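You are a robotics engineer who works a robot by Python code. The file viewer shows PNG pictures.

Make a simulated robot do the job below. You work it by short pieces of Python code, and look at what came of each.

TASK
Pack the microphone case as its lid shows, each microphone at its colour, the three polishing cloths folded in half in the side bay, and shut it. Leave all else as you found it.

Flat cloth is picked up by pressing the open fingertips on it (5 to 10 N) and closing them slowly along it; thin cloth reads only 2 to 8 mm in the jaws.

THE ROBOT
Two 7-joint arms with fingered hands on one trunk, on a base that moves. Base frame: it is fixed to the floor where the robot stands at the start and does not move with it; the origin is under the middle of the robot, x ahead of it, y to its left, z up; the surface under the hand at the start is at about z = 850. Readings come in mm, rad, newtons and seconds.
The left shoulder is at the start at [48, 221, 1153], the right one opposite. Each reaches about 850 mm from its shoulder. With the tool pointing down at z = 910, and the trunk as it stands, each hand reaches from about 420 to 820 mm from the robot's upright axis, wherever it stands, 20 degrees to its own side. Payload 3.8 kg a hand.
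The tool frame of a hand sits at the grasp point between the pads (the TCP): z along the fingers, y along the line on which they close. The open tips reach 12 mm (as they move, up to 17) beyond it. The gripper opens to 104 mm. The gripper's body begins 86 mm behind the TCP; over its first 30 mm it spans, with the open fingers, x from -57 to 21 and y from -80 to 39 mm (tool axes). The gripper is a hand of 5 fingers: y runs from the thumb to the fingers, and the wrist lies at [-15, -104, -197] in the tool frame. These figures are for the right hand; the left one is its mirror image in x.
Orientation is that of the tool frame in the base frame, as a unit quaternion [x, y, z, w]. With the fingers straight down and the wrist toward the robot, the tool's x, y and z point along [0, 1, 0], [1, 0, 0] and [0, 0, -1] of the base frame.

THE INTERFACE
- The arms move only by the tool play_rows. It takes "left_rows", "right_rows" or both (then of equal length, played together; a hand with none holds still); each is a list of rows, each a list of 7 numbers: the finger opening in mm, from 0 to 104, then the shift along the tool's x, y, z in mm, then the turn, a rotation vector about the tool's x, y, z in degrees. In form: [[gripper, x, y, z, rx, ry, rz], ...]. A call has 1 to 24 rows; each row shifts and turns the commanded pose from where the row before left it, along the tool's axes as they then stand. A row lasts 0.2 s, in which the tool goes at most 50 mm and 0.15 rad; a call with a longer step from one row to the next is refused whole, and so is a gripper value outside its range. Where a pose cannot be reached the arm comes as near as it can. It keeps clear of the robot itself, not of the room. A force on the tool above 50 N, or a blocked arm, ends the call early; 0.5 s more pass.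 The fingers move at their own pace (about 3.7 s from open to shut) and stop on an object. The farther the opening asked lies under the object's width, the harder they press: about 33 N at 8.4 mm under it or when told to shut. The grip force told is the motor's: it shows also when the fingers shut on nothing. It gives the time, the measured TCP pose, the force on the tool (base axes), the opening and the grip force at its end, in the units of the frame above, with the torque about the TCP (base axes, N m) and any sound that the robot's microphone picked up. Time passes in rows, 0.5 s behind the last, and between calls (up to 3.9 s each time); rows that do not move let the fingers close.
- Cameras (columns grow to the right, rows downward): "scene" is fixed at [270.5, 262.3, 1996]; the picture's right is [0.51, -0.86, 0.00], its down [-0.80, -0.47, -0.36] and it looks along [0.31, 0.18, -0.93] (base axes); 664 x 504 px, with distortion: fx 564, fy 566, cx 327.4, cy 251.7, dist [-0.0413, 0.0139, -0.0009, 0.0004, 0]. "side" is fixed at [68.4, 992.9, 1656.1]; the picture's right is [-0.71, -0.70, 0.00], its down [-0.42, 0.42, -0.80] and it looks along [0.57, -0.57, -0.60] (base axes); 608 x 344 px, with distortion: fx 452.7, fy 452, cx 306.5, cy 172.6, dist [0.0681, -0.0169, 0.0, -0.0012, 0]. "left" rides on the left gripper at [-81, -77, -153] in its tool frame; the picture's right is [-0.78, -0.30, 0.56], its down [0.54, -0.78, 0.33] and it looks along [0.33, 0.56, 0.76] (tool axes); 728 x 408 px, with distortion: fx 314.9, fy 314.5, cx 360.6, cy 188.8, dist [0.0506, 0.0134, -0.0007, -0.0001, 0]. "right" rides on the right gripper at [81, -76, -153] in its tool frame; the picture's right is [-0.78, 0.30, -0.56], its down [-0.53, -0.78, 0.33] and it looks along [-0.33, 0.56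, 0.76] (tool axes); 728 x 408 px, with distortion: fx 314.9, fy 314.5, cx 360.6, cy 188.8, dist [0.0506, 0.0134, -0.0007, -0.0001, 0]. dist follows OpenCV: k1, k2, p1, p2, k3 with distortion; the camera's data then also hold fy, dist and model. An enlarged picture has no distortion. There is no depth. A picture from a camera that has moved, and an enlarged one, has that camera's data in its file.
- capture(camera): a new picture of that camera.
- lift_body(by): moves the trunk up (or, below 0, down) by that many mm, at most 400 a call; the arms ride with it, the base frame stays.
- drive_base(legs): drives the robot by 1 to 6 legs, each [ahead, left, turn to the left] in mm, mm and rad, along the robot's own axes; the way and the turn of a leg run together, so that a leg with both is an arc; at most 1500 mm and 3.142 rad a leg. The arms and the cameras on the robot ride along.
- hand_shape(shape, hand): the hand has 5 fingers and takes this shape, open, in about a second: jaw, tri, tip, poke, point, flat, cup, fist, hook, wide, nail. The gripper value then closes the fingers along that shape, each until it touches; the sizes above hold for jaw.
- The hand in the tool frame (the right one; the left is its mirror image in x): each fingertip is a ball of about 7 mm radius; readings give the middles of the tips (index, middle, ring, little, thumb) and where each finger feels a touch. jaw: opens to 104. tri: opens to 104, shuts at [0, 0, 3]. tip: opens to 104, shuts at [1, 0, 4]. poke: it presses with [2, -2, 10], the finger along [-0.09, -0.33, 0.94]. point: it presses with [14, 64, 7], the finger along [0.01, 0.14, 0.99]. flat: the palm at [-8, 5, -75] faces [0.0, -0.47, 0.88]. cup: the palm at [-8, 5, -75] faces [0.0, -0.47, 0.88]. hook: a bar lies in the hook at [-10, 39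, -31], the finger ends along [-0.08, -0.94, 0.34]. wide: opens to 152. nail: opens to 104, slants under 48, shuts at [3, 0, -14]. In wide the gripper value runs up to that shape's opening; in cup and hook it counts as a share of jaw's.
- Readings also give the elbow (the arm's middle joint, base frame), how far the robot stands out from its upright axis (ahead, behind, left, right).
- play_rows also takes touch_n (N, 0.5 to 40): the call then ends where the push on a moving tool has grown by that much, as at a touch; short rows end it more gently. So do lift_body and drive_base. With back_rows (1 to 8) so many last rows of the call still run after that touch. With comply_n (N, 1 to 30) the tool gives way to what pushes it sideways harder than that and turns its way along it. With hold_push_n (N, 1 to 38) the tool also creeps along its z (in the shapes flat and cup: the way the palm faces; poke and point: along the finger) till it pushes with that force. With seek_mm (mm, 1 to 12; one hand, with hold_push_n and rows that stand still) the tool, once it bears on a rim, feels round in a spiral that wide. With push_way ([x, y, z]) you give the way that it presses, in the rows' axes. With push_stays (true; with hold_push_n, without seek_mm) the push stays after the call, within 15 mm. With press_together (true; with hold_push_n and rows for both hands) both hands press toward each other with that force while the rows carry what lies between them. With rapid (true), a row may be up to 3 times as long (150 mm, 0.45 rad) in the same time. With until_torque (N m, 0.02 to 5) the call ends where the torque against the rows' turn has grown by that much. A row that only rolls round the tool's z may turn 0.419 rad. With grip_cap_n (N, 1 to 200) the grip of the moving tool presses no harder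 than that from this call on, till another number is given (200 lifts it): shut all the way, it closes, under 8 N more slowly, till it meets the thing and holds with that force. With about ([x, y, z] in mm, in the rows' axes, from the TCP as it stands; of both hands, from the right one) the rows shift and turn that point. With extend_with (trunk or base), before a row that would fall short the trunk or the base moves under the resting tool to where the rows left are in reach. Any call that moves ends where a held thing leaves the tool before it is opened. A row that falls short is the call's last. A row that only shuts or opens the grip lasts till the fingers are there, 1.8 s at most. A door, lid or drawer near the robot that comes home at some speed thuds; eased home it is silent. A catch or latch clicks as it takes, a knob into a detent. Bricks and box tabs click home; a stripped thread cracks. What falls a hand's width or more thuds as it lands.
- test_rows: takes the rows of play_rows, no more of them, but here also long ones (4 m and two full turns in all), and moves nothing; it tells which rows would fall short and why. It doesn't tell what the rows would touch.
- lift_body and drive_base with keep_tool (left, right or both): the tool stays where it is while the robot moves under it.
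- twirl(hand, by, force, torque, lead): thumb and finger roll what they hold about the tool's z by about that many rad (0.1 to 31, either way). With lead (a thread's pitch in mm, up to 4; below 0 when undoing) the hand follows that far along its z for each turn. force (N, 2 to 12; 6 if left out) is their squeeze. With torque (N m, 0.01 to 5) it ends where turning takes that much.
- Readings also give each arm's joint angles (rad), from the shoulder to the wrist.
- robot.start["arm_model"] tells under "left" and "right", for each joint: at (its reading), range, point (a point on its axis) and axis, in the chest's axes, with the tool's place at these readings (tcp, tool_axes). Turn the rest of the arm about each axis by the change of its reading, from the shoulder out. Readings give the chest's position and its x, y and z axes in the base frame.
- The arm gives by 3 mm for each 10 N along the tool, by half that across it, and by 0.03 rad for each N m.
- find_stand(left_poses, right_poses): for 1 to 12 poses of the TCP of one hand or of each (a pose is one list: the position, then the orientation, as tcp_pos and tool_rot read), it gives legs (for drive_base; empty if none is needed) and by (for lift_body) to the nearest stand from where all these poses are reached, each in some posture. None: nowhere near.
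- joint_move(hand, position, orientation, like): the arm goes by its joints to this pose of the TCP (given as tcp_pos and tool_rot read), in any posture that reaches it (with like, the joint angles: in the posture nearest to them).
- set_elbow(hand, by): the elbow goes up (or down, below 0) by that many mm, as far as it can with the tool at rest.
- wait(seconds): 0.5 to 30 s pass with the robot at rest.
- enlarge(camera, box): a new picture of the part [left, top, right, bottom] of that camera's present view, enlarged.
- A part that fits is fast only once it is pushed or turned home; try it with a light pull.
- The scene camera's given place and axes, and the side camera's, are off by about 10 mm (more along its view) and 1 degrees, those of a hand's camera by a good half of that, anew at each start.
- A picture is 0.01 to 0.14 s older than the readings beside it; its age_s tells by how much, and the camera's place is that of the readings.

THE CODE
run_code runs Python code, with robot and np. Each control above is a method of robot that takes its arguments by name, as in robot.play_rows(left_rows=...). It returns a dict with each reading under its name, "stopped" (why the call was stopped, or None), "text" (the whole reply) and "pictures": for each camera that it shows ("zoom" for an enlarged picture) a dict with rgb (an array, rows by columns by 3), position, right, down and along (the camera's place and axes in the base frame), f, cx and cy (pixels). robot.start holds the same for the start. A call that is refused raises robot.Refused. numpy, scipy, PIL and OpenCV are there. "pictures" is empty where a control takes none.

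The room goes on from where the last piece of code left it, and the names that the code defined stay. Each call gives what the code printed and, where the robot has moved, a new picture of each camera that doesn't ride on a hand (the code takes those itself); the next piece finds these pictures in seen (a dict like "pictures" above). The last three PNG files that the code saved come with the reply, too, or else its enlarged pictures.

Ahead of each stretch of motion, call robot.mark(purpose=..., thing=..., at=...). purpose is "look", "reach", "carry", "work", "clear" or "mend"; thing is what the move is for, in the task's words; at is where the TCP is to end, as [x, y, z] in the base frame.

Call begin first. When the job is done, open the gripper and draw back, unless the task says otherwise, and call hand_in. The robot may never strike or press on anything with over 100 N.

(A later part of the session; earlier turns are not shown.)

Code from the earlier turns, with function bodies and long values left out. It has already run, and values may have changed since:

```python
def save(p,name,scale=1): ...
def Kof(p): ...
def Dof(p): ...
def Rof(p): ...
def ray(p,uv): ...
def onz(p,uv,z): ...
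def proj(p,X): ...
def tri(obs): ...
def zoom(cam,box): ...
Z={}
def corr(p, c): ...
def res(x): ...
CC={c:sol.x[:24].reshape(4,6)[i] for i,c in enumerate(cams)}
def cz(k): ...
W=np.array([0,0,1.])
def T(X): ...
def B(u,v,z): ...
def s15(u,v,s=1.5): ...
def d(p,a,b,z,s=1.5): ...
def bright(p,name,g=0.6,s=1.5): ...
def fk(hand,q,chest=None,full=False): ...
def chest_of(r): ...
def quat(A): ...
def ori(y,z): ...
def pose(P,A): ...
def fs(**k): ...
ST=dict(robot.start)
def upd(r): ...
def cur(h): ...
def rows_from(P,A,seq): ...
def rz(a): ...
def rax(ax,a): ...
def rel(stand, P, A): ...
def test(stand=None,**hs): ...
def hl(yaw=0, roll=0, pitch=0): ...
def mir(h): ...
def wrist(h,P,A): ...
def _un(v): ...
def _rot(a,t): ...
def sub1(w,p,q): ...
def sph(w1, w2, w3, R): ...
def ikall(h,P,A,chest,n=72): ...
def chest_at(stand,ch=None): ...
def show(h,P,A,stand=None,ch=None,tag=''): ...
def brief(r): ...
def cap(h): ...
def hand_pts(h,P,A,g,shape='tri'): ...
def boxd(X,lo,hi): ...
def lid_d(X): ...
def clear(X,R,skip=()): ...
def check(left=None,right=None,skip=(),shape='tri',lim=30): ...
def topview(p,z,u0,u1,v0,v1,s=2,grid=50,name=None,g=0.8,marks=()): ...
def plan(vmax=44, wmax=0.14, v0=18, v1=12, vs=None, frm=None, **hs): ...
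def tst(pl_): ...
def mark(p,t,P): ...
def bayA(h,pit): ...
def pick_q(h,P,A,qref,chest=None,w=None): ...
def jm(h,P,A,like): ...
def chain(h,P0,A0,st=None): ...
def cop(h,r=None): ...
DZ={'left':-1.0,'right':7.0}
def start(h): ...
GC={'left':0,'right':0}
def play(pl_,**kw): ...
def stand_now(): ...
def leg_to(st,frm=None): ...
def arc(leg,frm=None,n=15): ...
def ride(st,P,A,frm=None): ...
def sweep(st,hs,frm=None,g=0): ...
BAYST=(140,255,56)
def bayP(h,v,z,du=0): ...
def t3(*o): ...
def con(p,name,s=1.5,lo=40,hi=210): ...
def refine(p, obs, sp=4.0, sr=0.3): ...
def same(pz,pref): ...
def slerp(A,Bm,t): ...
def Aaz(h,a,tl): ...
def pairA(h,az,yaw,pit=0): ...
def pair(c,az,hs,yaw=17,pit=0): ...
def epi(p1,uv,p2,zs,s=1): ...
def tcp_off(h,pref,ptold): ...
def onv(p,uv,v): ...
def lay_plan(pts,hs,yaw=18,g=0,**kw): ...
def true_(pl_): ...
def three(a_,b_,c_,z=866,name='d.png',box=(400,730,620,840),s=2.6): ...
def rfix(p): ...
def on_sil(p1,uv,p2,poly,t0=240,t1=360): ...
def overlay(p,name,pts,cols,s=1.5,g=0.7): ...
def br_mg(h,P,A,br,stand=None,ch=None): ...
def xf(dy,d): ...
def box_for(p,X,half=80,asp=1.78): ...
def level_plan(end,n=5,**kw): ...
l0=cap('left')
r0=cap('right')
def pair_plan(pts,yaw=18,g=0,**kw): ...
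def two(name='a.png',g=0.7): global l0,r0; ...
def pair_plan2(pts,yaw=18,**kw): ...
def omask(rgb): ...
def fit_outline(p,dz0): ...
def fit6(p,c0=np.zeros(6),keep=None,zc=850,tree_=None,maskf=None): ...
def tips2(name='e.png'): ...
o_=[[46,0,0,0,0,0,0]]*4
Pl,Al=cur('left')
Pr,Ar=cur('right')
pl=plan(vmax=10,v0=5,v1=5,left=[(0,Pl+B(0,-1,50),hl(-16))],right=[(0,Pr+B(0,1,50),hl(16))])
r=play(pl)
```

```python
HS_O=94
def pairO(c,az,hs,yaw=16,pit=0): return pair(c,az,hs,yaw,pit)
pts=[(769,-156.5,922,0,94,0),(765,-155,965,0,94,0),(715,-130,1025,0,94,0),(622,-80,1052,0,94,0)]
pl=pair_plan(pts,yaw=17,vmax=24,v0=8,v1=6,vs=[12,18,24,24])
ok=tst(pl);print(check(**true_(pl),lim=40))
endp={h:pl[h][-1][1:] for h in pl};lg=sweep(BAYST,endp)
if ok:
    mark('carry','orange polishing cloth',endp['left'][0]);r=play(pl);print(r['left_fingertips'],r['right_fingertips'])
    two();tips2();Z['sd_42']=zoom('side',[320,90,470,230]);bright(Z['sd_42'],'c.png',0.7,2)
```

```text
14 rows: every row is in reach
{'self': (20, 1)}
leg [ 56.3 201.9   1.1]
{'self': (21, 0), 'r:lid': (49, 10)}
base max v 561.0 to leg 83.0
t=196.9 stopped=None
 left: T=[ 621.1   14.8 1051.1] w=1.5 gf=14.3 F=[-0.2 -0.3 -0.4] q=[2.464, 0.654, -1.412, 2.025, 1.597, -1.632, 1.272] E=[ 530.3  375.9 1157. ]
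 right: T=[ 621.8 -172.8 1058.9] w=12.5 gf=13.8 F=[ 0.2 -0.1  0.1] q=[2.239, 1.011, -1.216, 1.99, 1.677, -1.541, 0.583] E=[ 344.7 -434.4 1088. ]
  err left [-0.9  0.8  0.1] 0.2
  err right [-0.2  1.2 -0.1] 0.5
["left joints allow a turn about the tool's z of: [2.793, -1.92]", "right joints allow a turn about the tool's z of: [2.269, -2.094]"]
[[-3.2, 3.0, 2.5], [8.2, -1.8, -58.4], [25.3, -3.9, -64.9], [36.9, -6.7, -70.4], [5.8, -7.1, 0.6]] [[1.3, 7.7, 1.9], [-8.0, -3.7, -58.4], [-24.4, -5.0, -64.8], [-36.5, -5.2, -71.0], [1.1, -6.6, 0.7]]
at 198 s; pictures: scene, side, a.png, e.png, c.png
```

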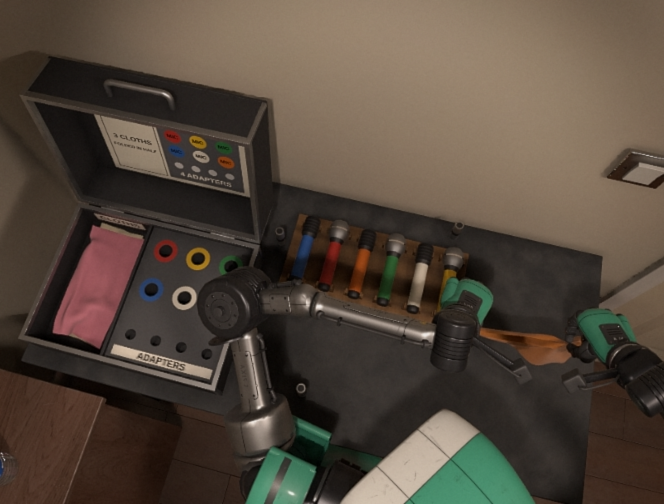

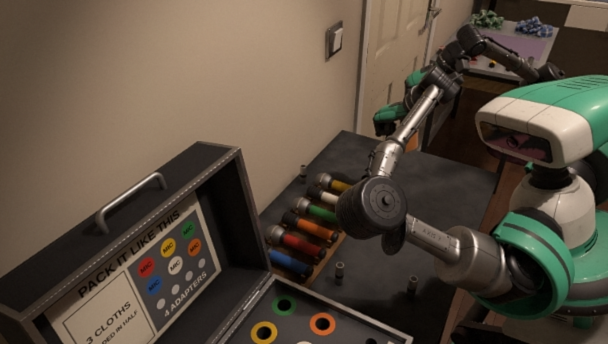

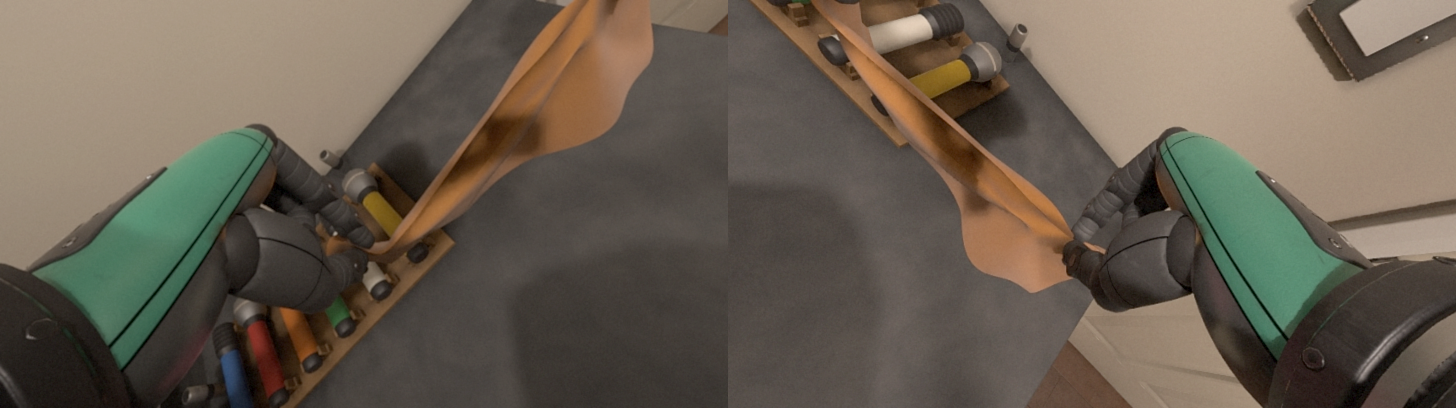

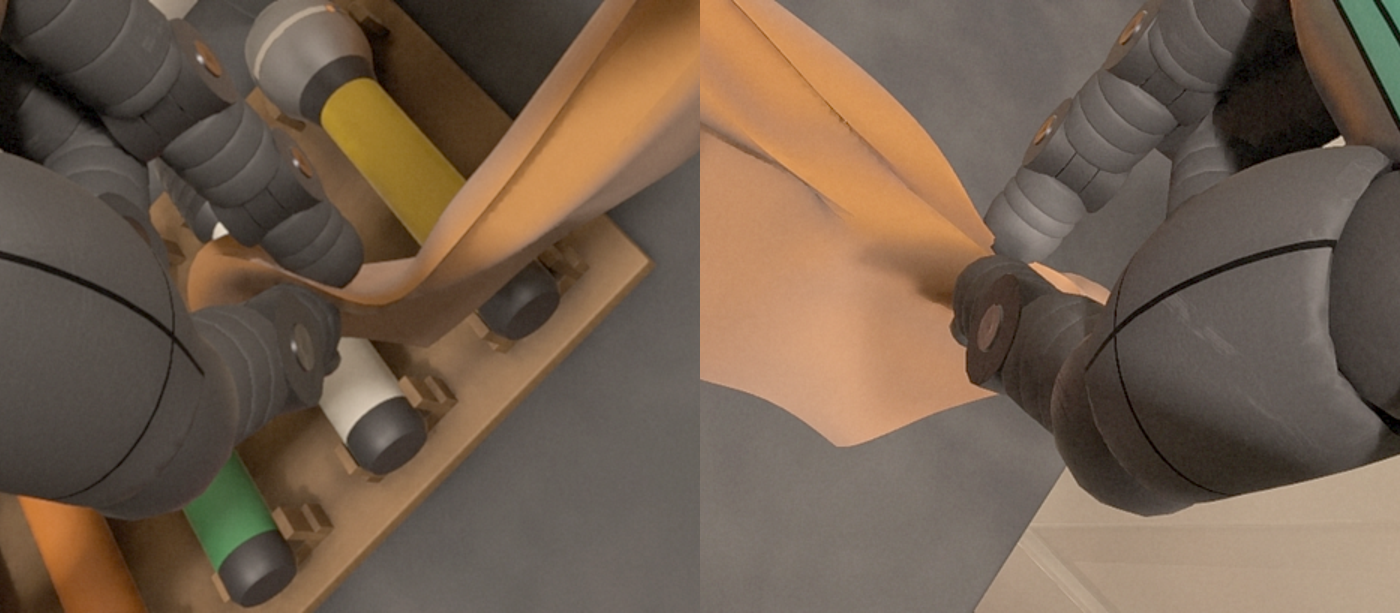

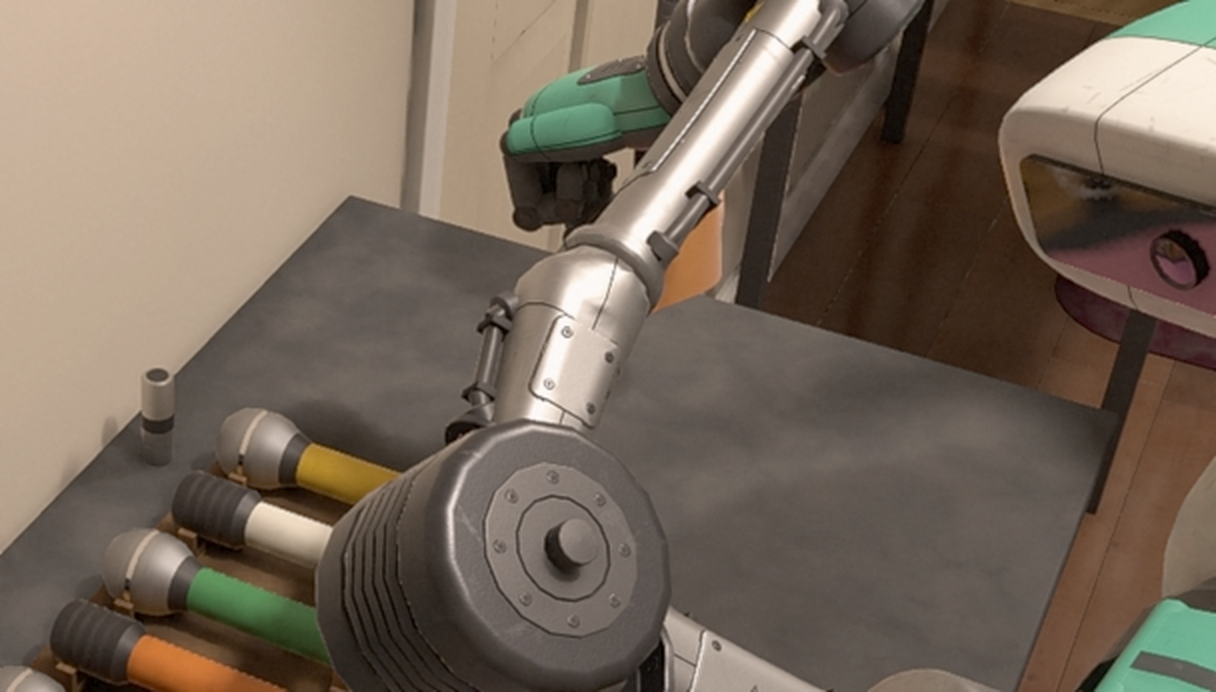

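```python
mark('carry','orange polishing cloth',ride(BAYST,*cur('left'))[0])
r=robot.drive_base(legs=[lg]);brief(r);print(stand_now(),r['left_fingertips'],r['right_fingertips']);two()
Z['sd_43']=zoom('side',[250,230,450,344]);bright(Z['sd_43'],'c.png',0.7,2)
```

```text
t=201.4 stopped=None
 left: T=[ 367.1  651.9 1050.5] w=1.5 gf=13.3 F=[ 0.3 -0.3 -0.4] q=[2.464, 0.654, -1.414, 2.025, 1.597, -1.632, 1.272] E=[   0.8  715.7 1157. ]
 right: T=[ 538.7  576.2 1058.4] w=12.5 gf=13.7 F=[-0.3  0.3 -0.2] q=[2.239, 1.009, -1.216, 1.988, 1.677, -1.541, 0.581] E=[ 663.8  215.5 1087.9]
(np.float64(147.10453816043562), np.float64(257.9938659205), np.float64(55.819724391352906)) [[-3.2, 3.0, 2.5], [8.2, -1.8, -58.4], [25.3, -3.9, -64.9], [36.9, -6.7, -70.4], [5.8, -7.1, 0.6]] [[0.5, 8.9, 1.7], [-8.0, -3.7, -58.4], [-24.4, -5.0, -64.8], [-36.5, -5.2, -71.0], [1.3, -7.3, 1.2]]
at 202 s; pictures: scene, side, a.png, c.png
```

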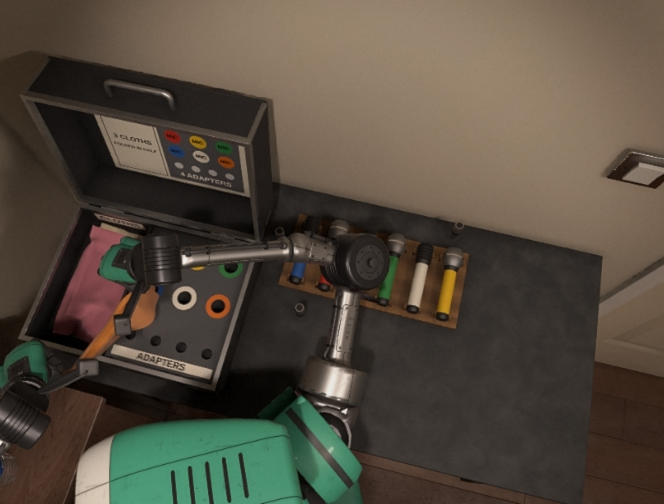

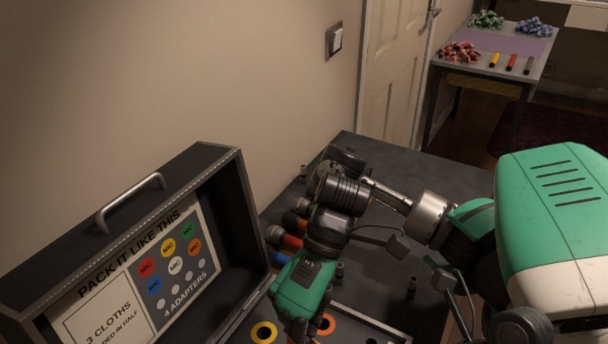

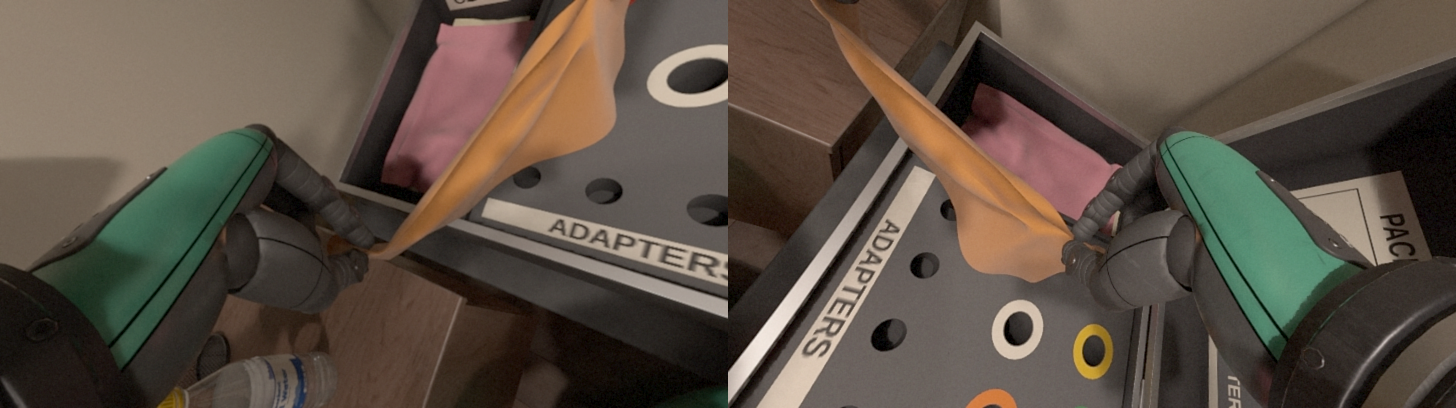

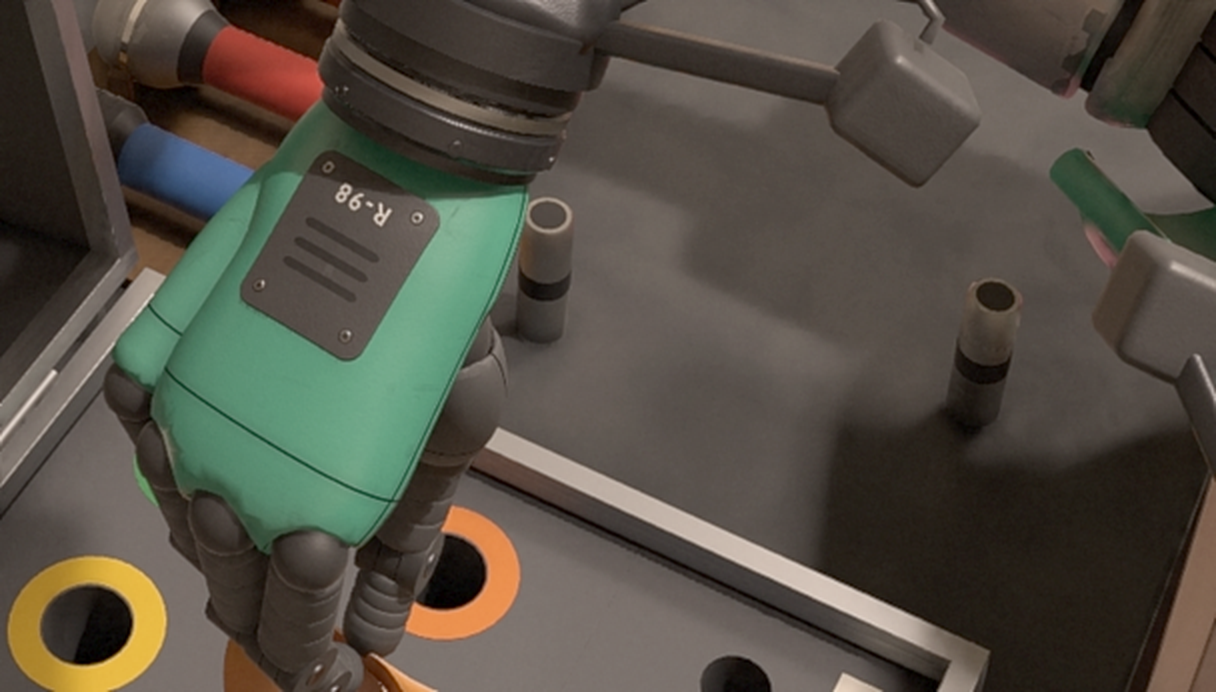

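```python
pl=pair_plan([(510,602,1040,78,94,0),(548,592,1015,90,94,0),(556,600,982,90,94,0),(560,645,960,90,94,0),(562,695,948,90,94,-2)],vmax=24,wmax=0.09,v0=8,v1=6,vs=[24,20,16,16,16])
ok=tst(pl);print(check(**true_(pl),lim=40),[round(np.linalg.norm(a[1]-b[1])) for a,b in zip(pl['left'],pl['right'])])
if ok:
    mark('carry','orange polishing cloth',pl['left'][-1][1]);r=play(pl);two()
    Z['sc_44']=zoom('scene',[10,190,230,380]);S=cz('sc_44')
    three(S,corr(l0,CC['left']),rfix(r0),z=918,name='d.png',box=(410,730,570,820),s=2)
```

```text
16 rows: every row is in reach
{'self': (20, 0), 'r:lid': (13, 7), 'l:foam': (28, 13), 'l:div': (21, 13), 'r:foam': (28, 13), 'r:div': (21, 13), 'l:rimN': (33, 15), 'r:rimF': (38, 15)} [188, 188, 188, 188, 187, 187, 189, 188, 188, 188, 188, 188, 188, 188, 188, 188]
t=205.6 stopped=None
 left: T=[468.4 694.5 947.3] w=1.5 gf=14.2 F=[-0.2 -0.5 -0.1] q=[2.382, 0.29, -1.717, 1.73, 1.374, -1.592, 1.682] E=[ 111.1  701.1 1149.8]
 right: T=[656.5 695.1 955.2] w=12.2 gf=14.4 F=[-0.1  0.3  0. ] q=[1.937, 0.806, -1.258, 1.368, 1.752, -1.281, -0.349] E=[ 661.9  286.7 1037. ]
  err left [ 0.4 -0.5  0.3] 0.2
  err right [0.5 0.1 0.2] 0.3
["left joints allow a turn about the tool's z of: [2.967, -1.571]", "right joints allow a turn about the tool's z of: [2.967, -1.047]"]
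at 206 s; pictures: scene, side, a.png, d.png
```

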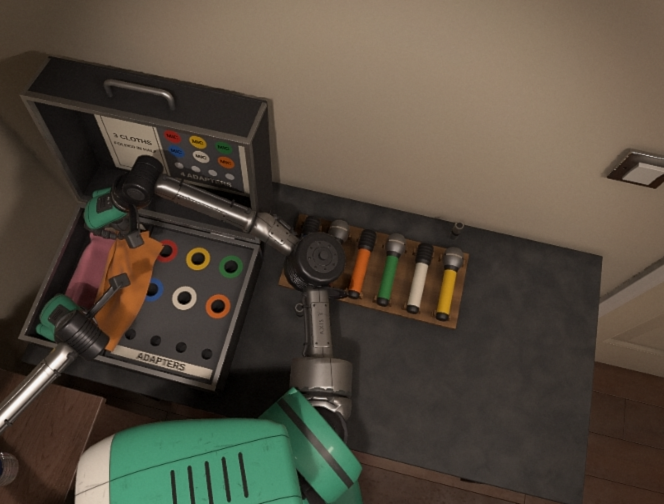

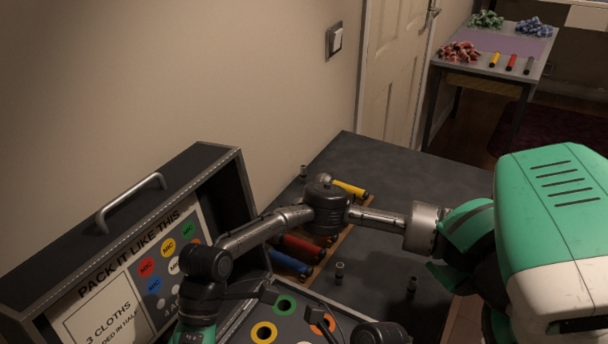

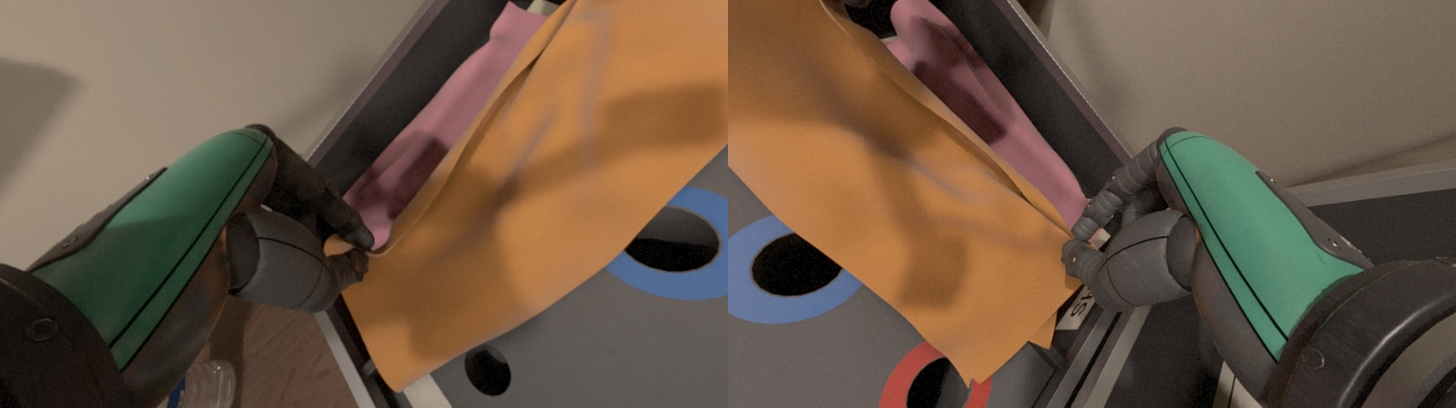

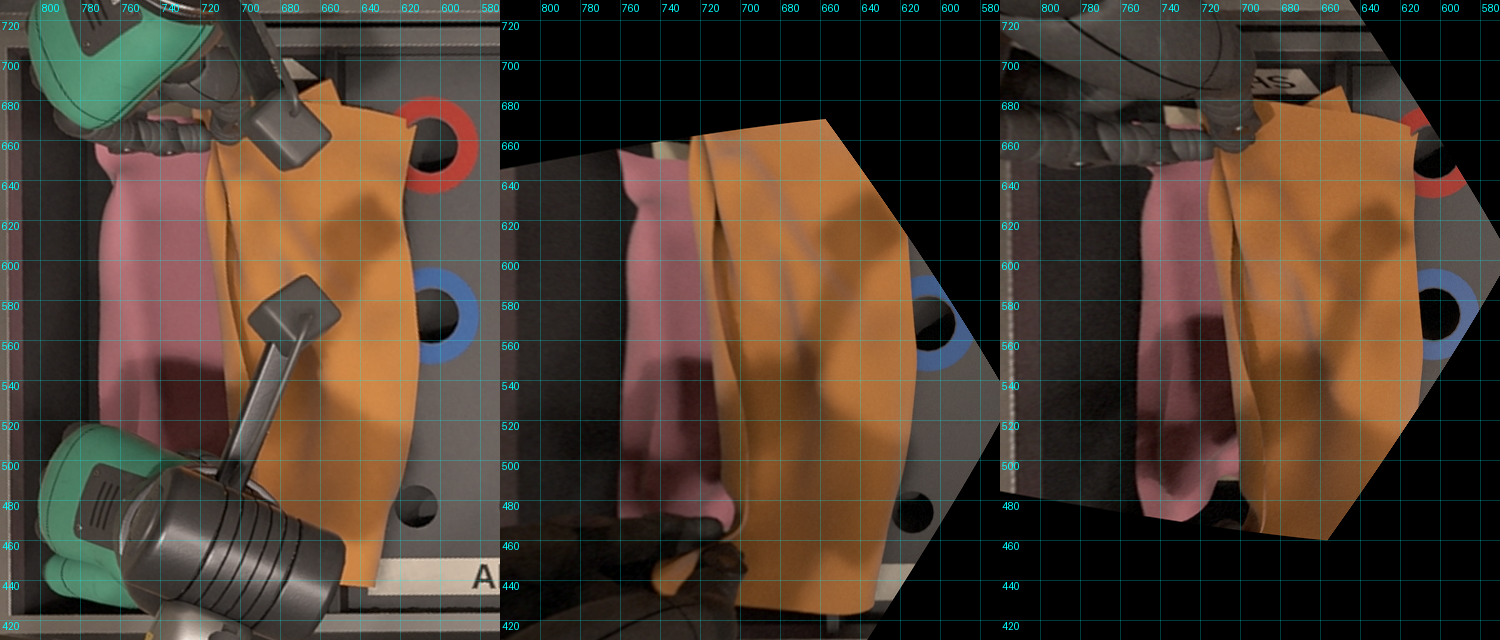

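```python
Z['r0_45']=zoom('right',[170,220,430,408]);bright(Z['r0_45'],'a.png',0.7)
Z['l0_45']=zoom('left',[290,220,560,408]);bright(Z['l0_45'],'b.png',0.6)
Z['sc_45']=zoom('scene',[70,205,200,365]);bright(Z['sc_45'],'c.png',0.6,2)
```

```text
at 206 s; pictures: a.png, b.png, c.png
```

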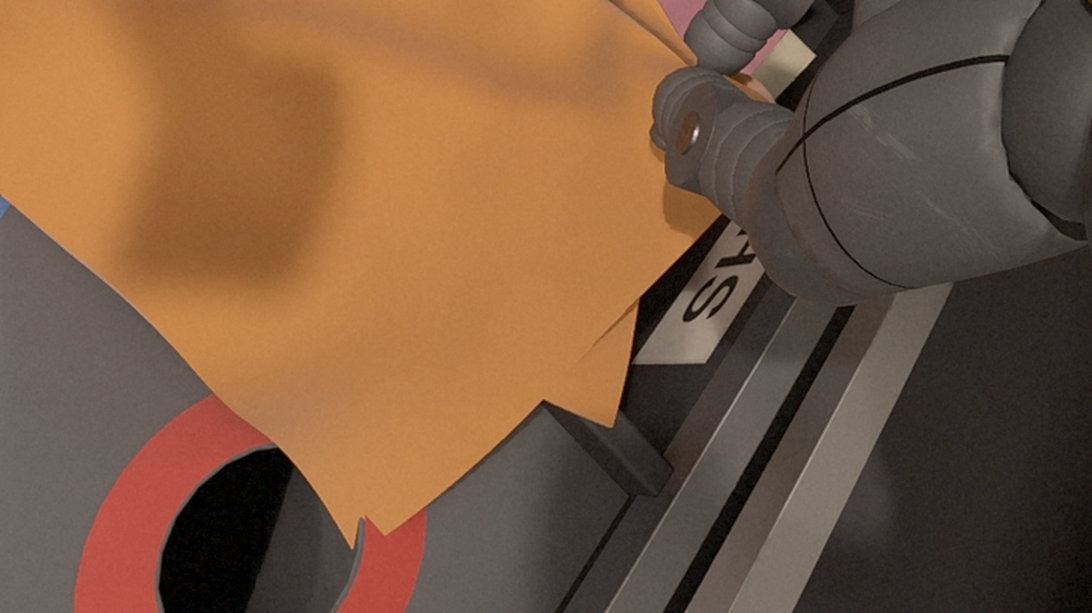

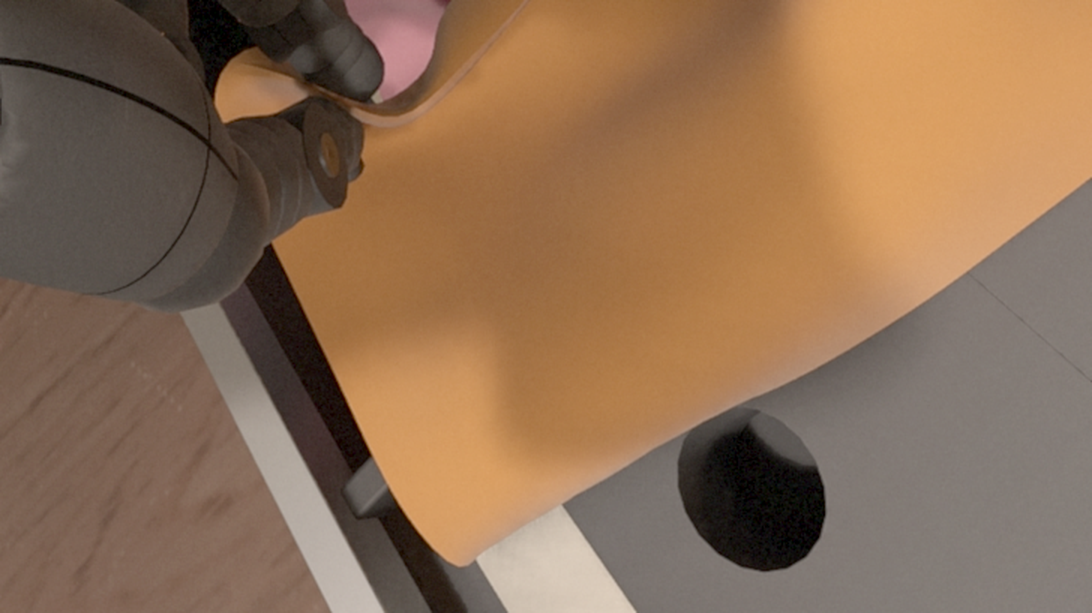

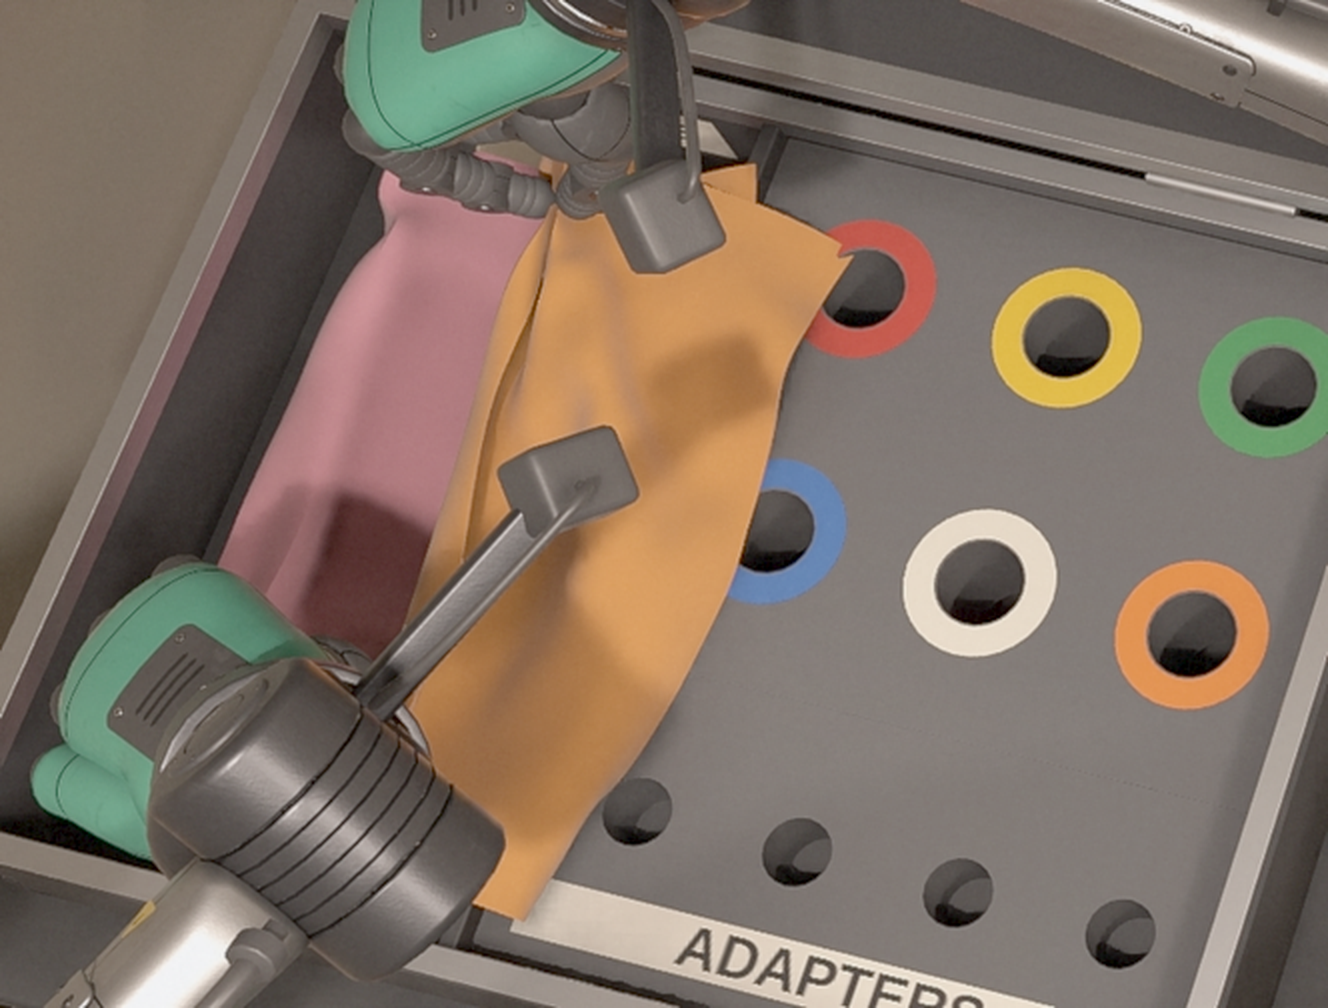

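```python
pl=pair_plan([(563,699,926,90,94,-2),(564,706,907,90,94,0),(565,728,899,90,94,-2),(565,752,897,90,94,-6)],vmax=10,wmax=0.09,v0=7,v1=5)
ok=tst(pl);print(check(**true_(pl),lim=30))
if ok:
    mark('carry','orange polishing cloth',pl['left'][-1][1]);r=play(pl);two()
    Z['sc_46']=zoom('scene',[10,190,230,380]);S=cz('sc_46')
    three(S,corr(l0,CC['left']),rfix(r0),z=876,name='d.png',box=(410,730,610,830),s=2.2)
```

```text
10 rows: every row is in reach
{'l:div': (23, 4), 'r:div': (23, 4), 'self': (24, 0), 'l:foam': (27, 4), 'r:foam': (27, 4), 'l:rimN': (16, 7), 'r:rimF': (16, 8), 'r:lid': (19, 7), 'l:rimL': (23, 9), 'r:rimL': (23, 9)}
t=208.2 stopped=None
 left: T=[471.3 752.5 896.1] w=1.5 gf=14.0 F=[-0.1 -0.2 -0.4] q=[2.311, 0.323, -1.84, 1.712, 1.203, -1.48, 1.669] E=[ 107.5  713.7 1126.1]
 right: T=[659.2 751.8 903.3] w=9.1 gf=13.5 F=[ 0.2 -0.2 -0.2] q=[1.848, 0.691, -1.283, 1.227, 1.724, -1.108, -0.433] E=[ 651.8  320.5 1014.1]
  err left [0.3 0.5 0.1] 0.5
  err right [ 0.2 -0.2 -0.7] 0.3
["left joints allow a turn about the tool's z of: [2.967, -1.745]", "right joints allow a turn about the tool's z of: [2.618, -0.698]"]
at 209 s; pictures: scene, side, a.png, d.png
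```

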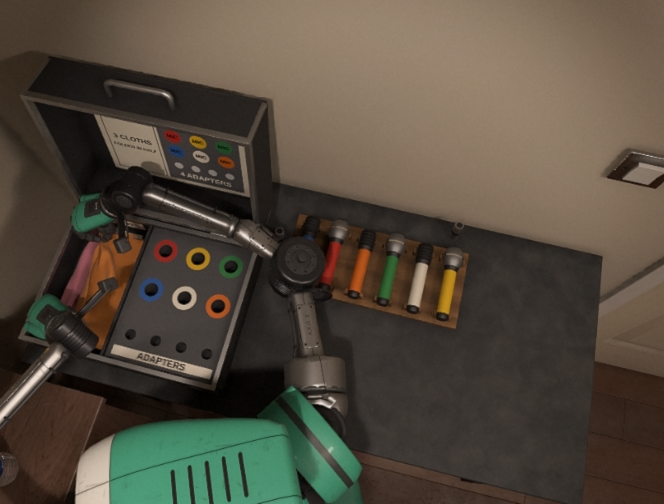

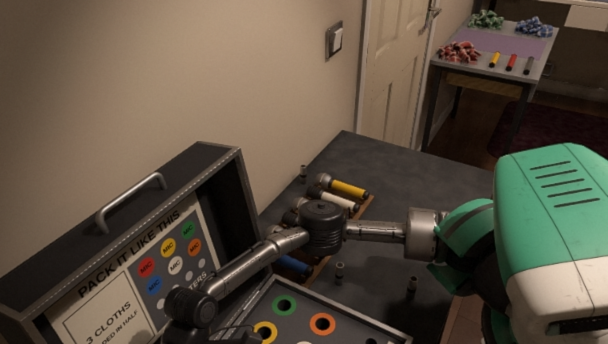

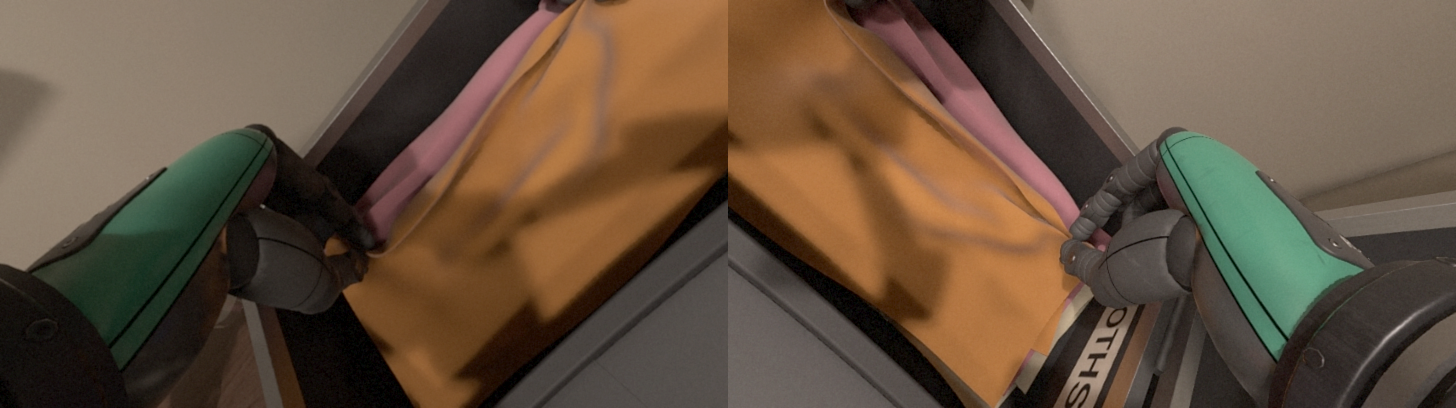

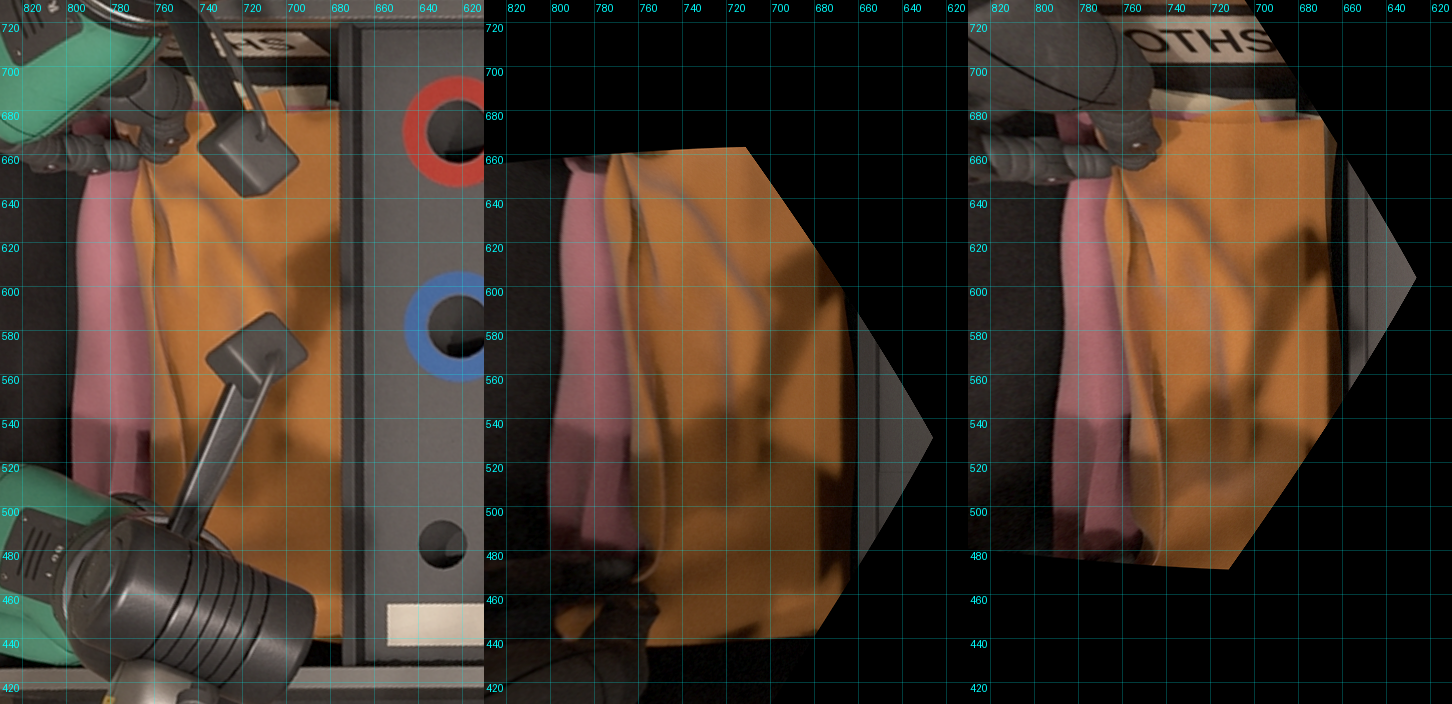

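```python
def lr_plan(pts,yaw=18,g=0,raw=False,**kw):
    w={'left':[],'right':[]}
    for pt in pts:
        a,b,pit=pt[:3];a=B(*a);b=B(*b);d=T(a-b);az=np.degrees(np.arctan2(-d[0],d[1]))
        for h,P_ in(('left',a),('right',b)): w[h].append((pt[3] if len(pt)>3 else g,P_+W*DZ[h],pairA(h,az,yaw,pit)))
    return w if raw else plan(**kw,**w)
pl=lr_plan([((471,735,920),(658,722,935),-3),((472,716,936),(655,679,972),0)],vmax=14,wmax=0.09,v0=7,v1=5)
ok=tst(pl);print(check(**true_(pl),lim=30),[round(np.linalg.norm(a[1]-b[1]+W*8)) for a,b in zip(pl['left'],pl['right'])])
if ok:
    mark('mend','orange polishing cloth',pl['right'][-1][1]);r=play(pl);two()
    Z['sc_47']=zoom('scene',[60,195,200,365]);bright(Z['sc_47'],'c.png',0.6,2)
    Z['r0_47']=zoom('right',[150,150,470,400]);bright(Z['r0_47'],'b.png',0.7)
```

```text
9 rows: every row is in reach
{'l:rimL': (27, 0), 'l:rimN': (21, 0), 'r:rimL': (30, 0), 'r:rimF': (22, 0), 'r:lid': (22, 0), 'self': (25, 2)} [188, 188, 188, 188, 188, 189, 189, 190, 190]
t=210.8 stopped=None
 left: T=[472.1 716.3 935.3] w=1.5 gf=13.9 F=[ 0.1 -0.2  0. ] q=[2.321, 0.387, -1.712, 1.74, 1.339, -1.436, 1.457] E=[  88.6  717.  1133.1]
 right: T=[654.6 678.8 980.1] w=8.7 gf=13.8 F=[-0.1 -0.1 -0.3] q=[2.011, 0.848, -1.288, 1.464, 1.665, -1.316, -0.068] E=[ 663.3  272.9 1053. ]
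  err left [0.1 0.3 0.3] 0.3
  err right [-0.4 -0.2  1.1] 0.2
["left joints allow a turn about the tool's z of: [2.618, -1.745]", "right joints allow a turn about the tool's z of: [2.618, -1.222]"]
at 211 s; pictures: scene, side, a.png, c.png, b.png
```

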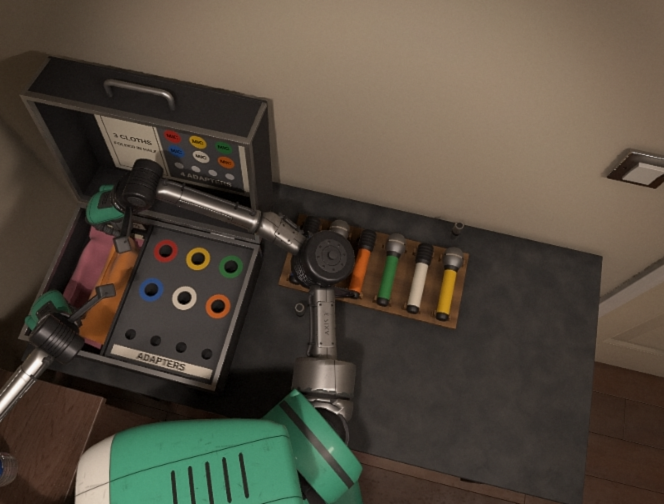

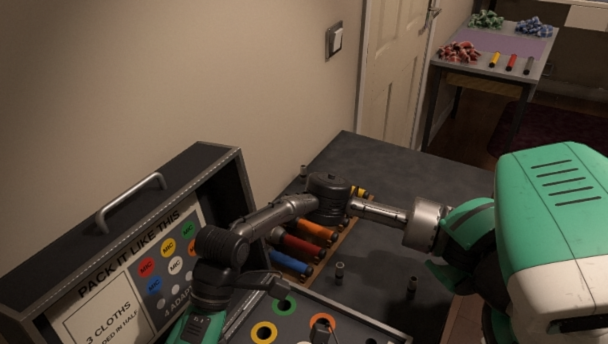

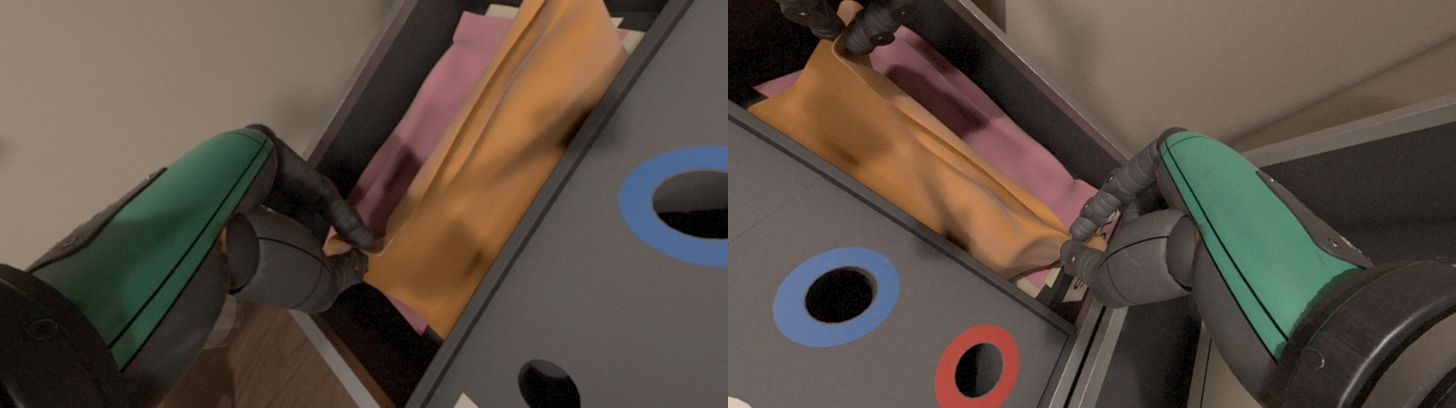

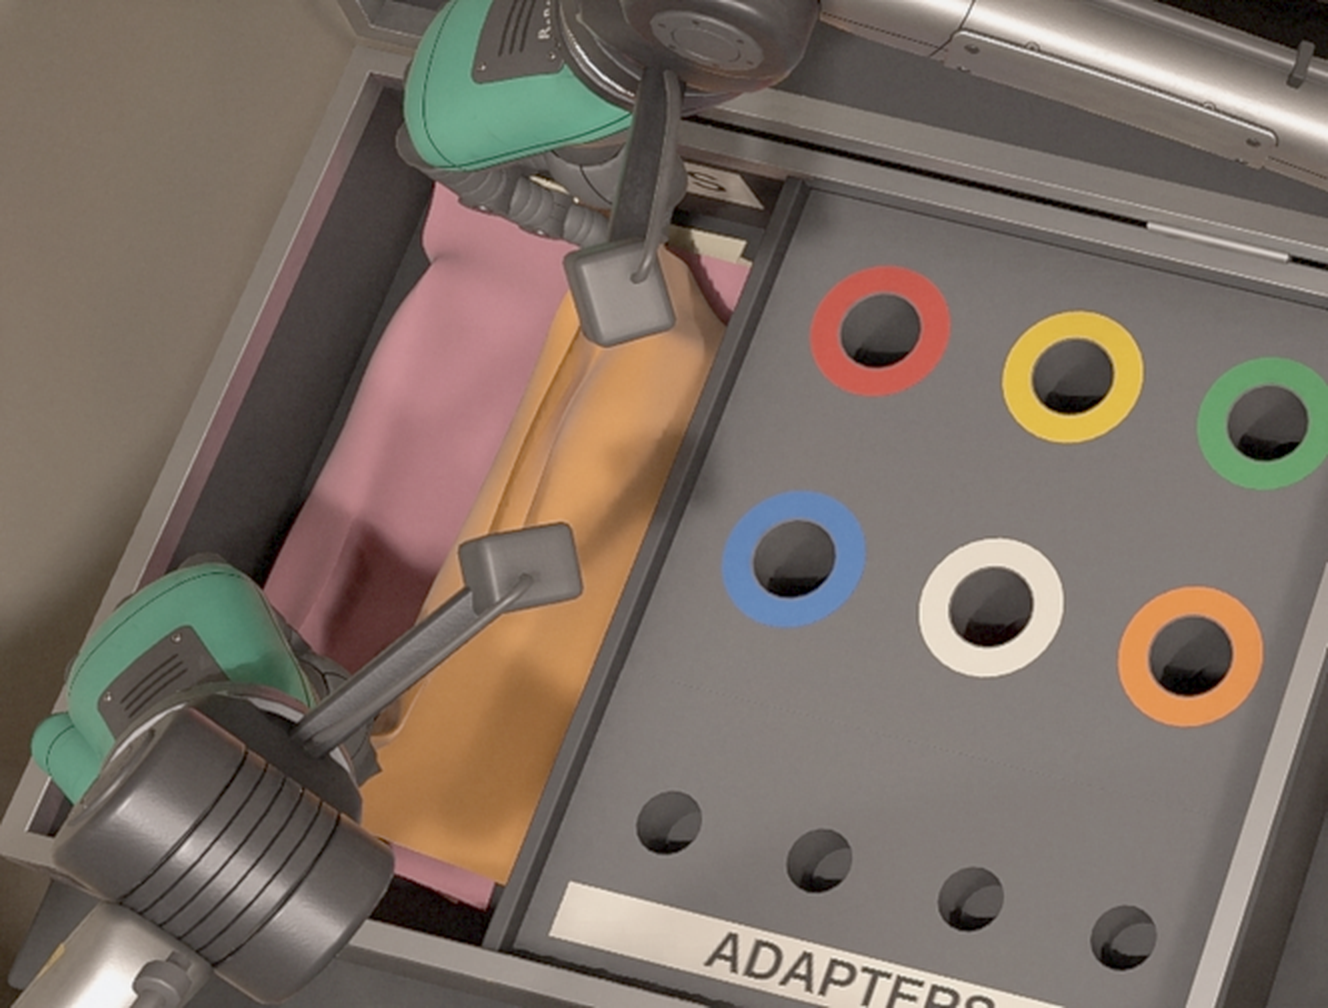

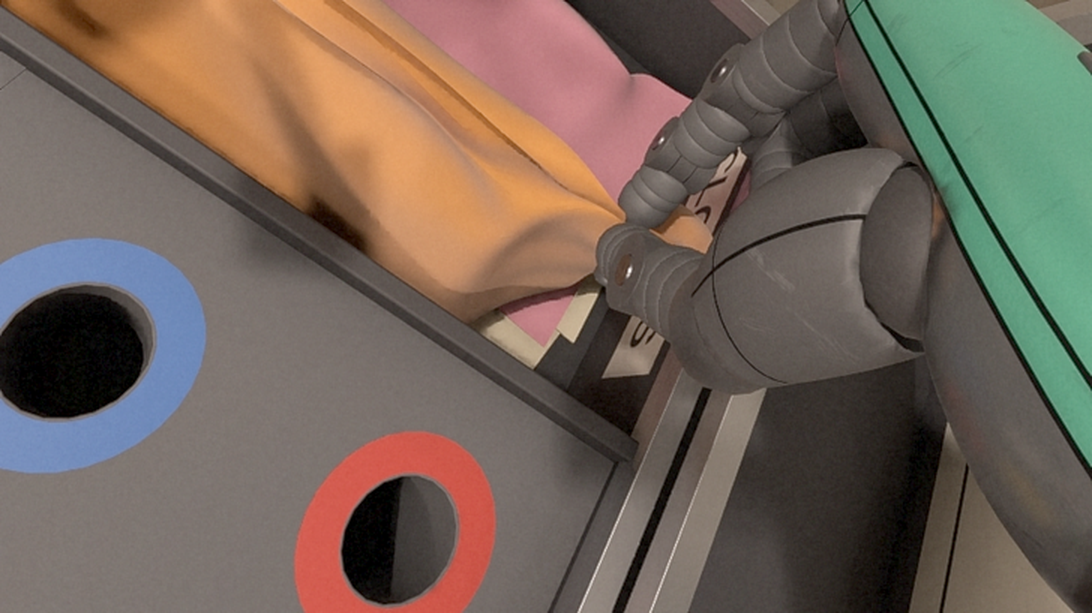

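```python
Pl,Al=cur('left');Pr,Ar=cur('right')
for dy,ro,dl in((-28,0,0),(-28,12,0),(-35,12,-10),(-40,15,-15),(-30,20,-15)):
    A2=rz(dy)@Ar@rax([0,1,0],-ro);A1=rz(dl)@Al
    w={'left':[(0,Pl,A1)],'right':[(0,Pr+B(1,-8,0),A2)]}
    print(dy,ro,dl,'z',T(A2[:,2]),check(**true_(w),lim=30));tst(w)
```

```text
-28 0 0 z [-0. -0. -1.] {'self': (7, 0)}
1 rows: every row is in reach
-28 12 0 z [ 0.2 -0.1 -1. ] {'self': (-13, 0)}
1 rows: every row is in reach
-35 12 -10 z [ 0.2 -0.1 -1. ] {'self': (12, 0)}
1 rows: every row is in reach
-40 15 -15 z [ 0.2 -0.1 -1. ] {'self': (22, 0)}
1 rows: every row is in reach
-30 20 -15 z [ 0.3 -0.1 -0.9] {'self': (4, 0)}
1 rows: every row is in reach
at 211 s; pictures: scene, side
```

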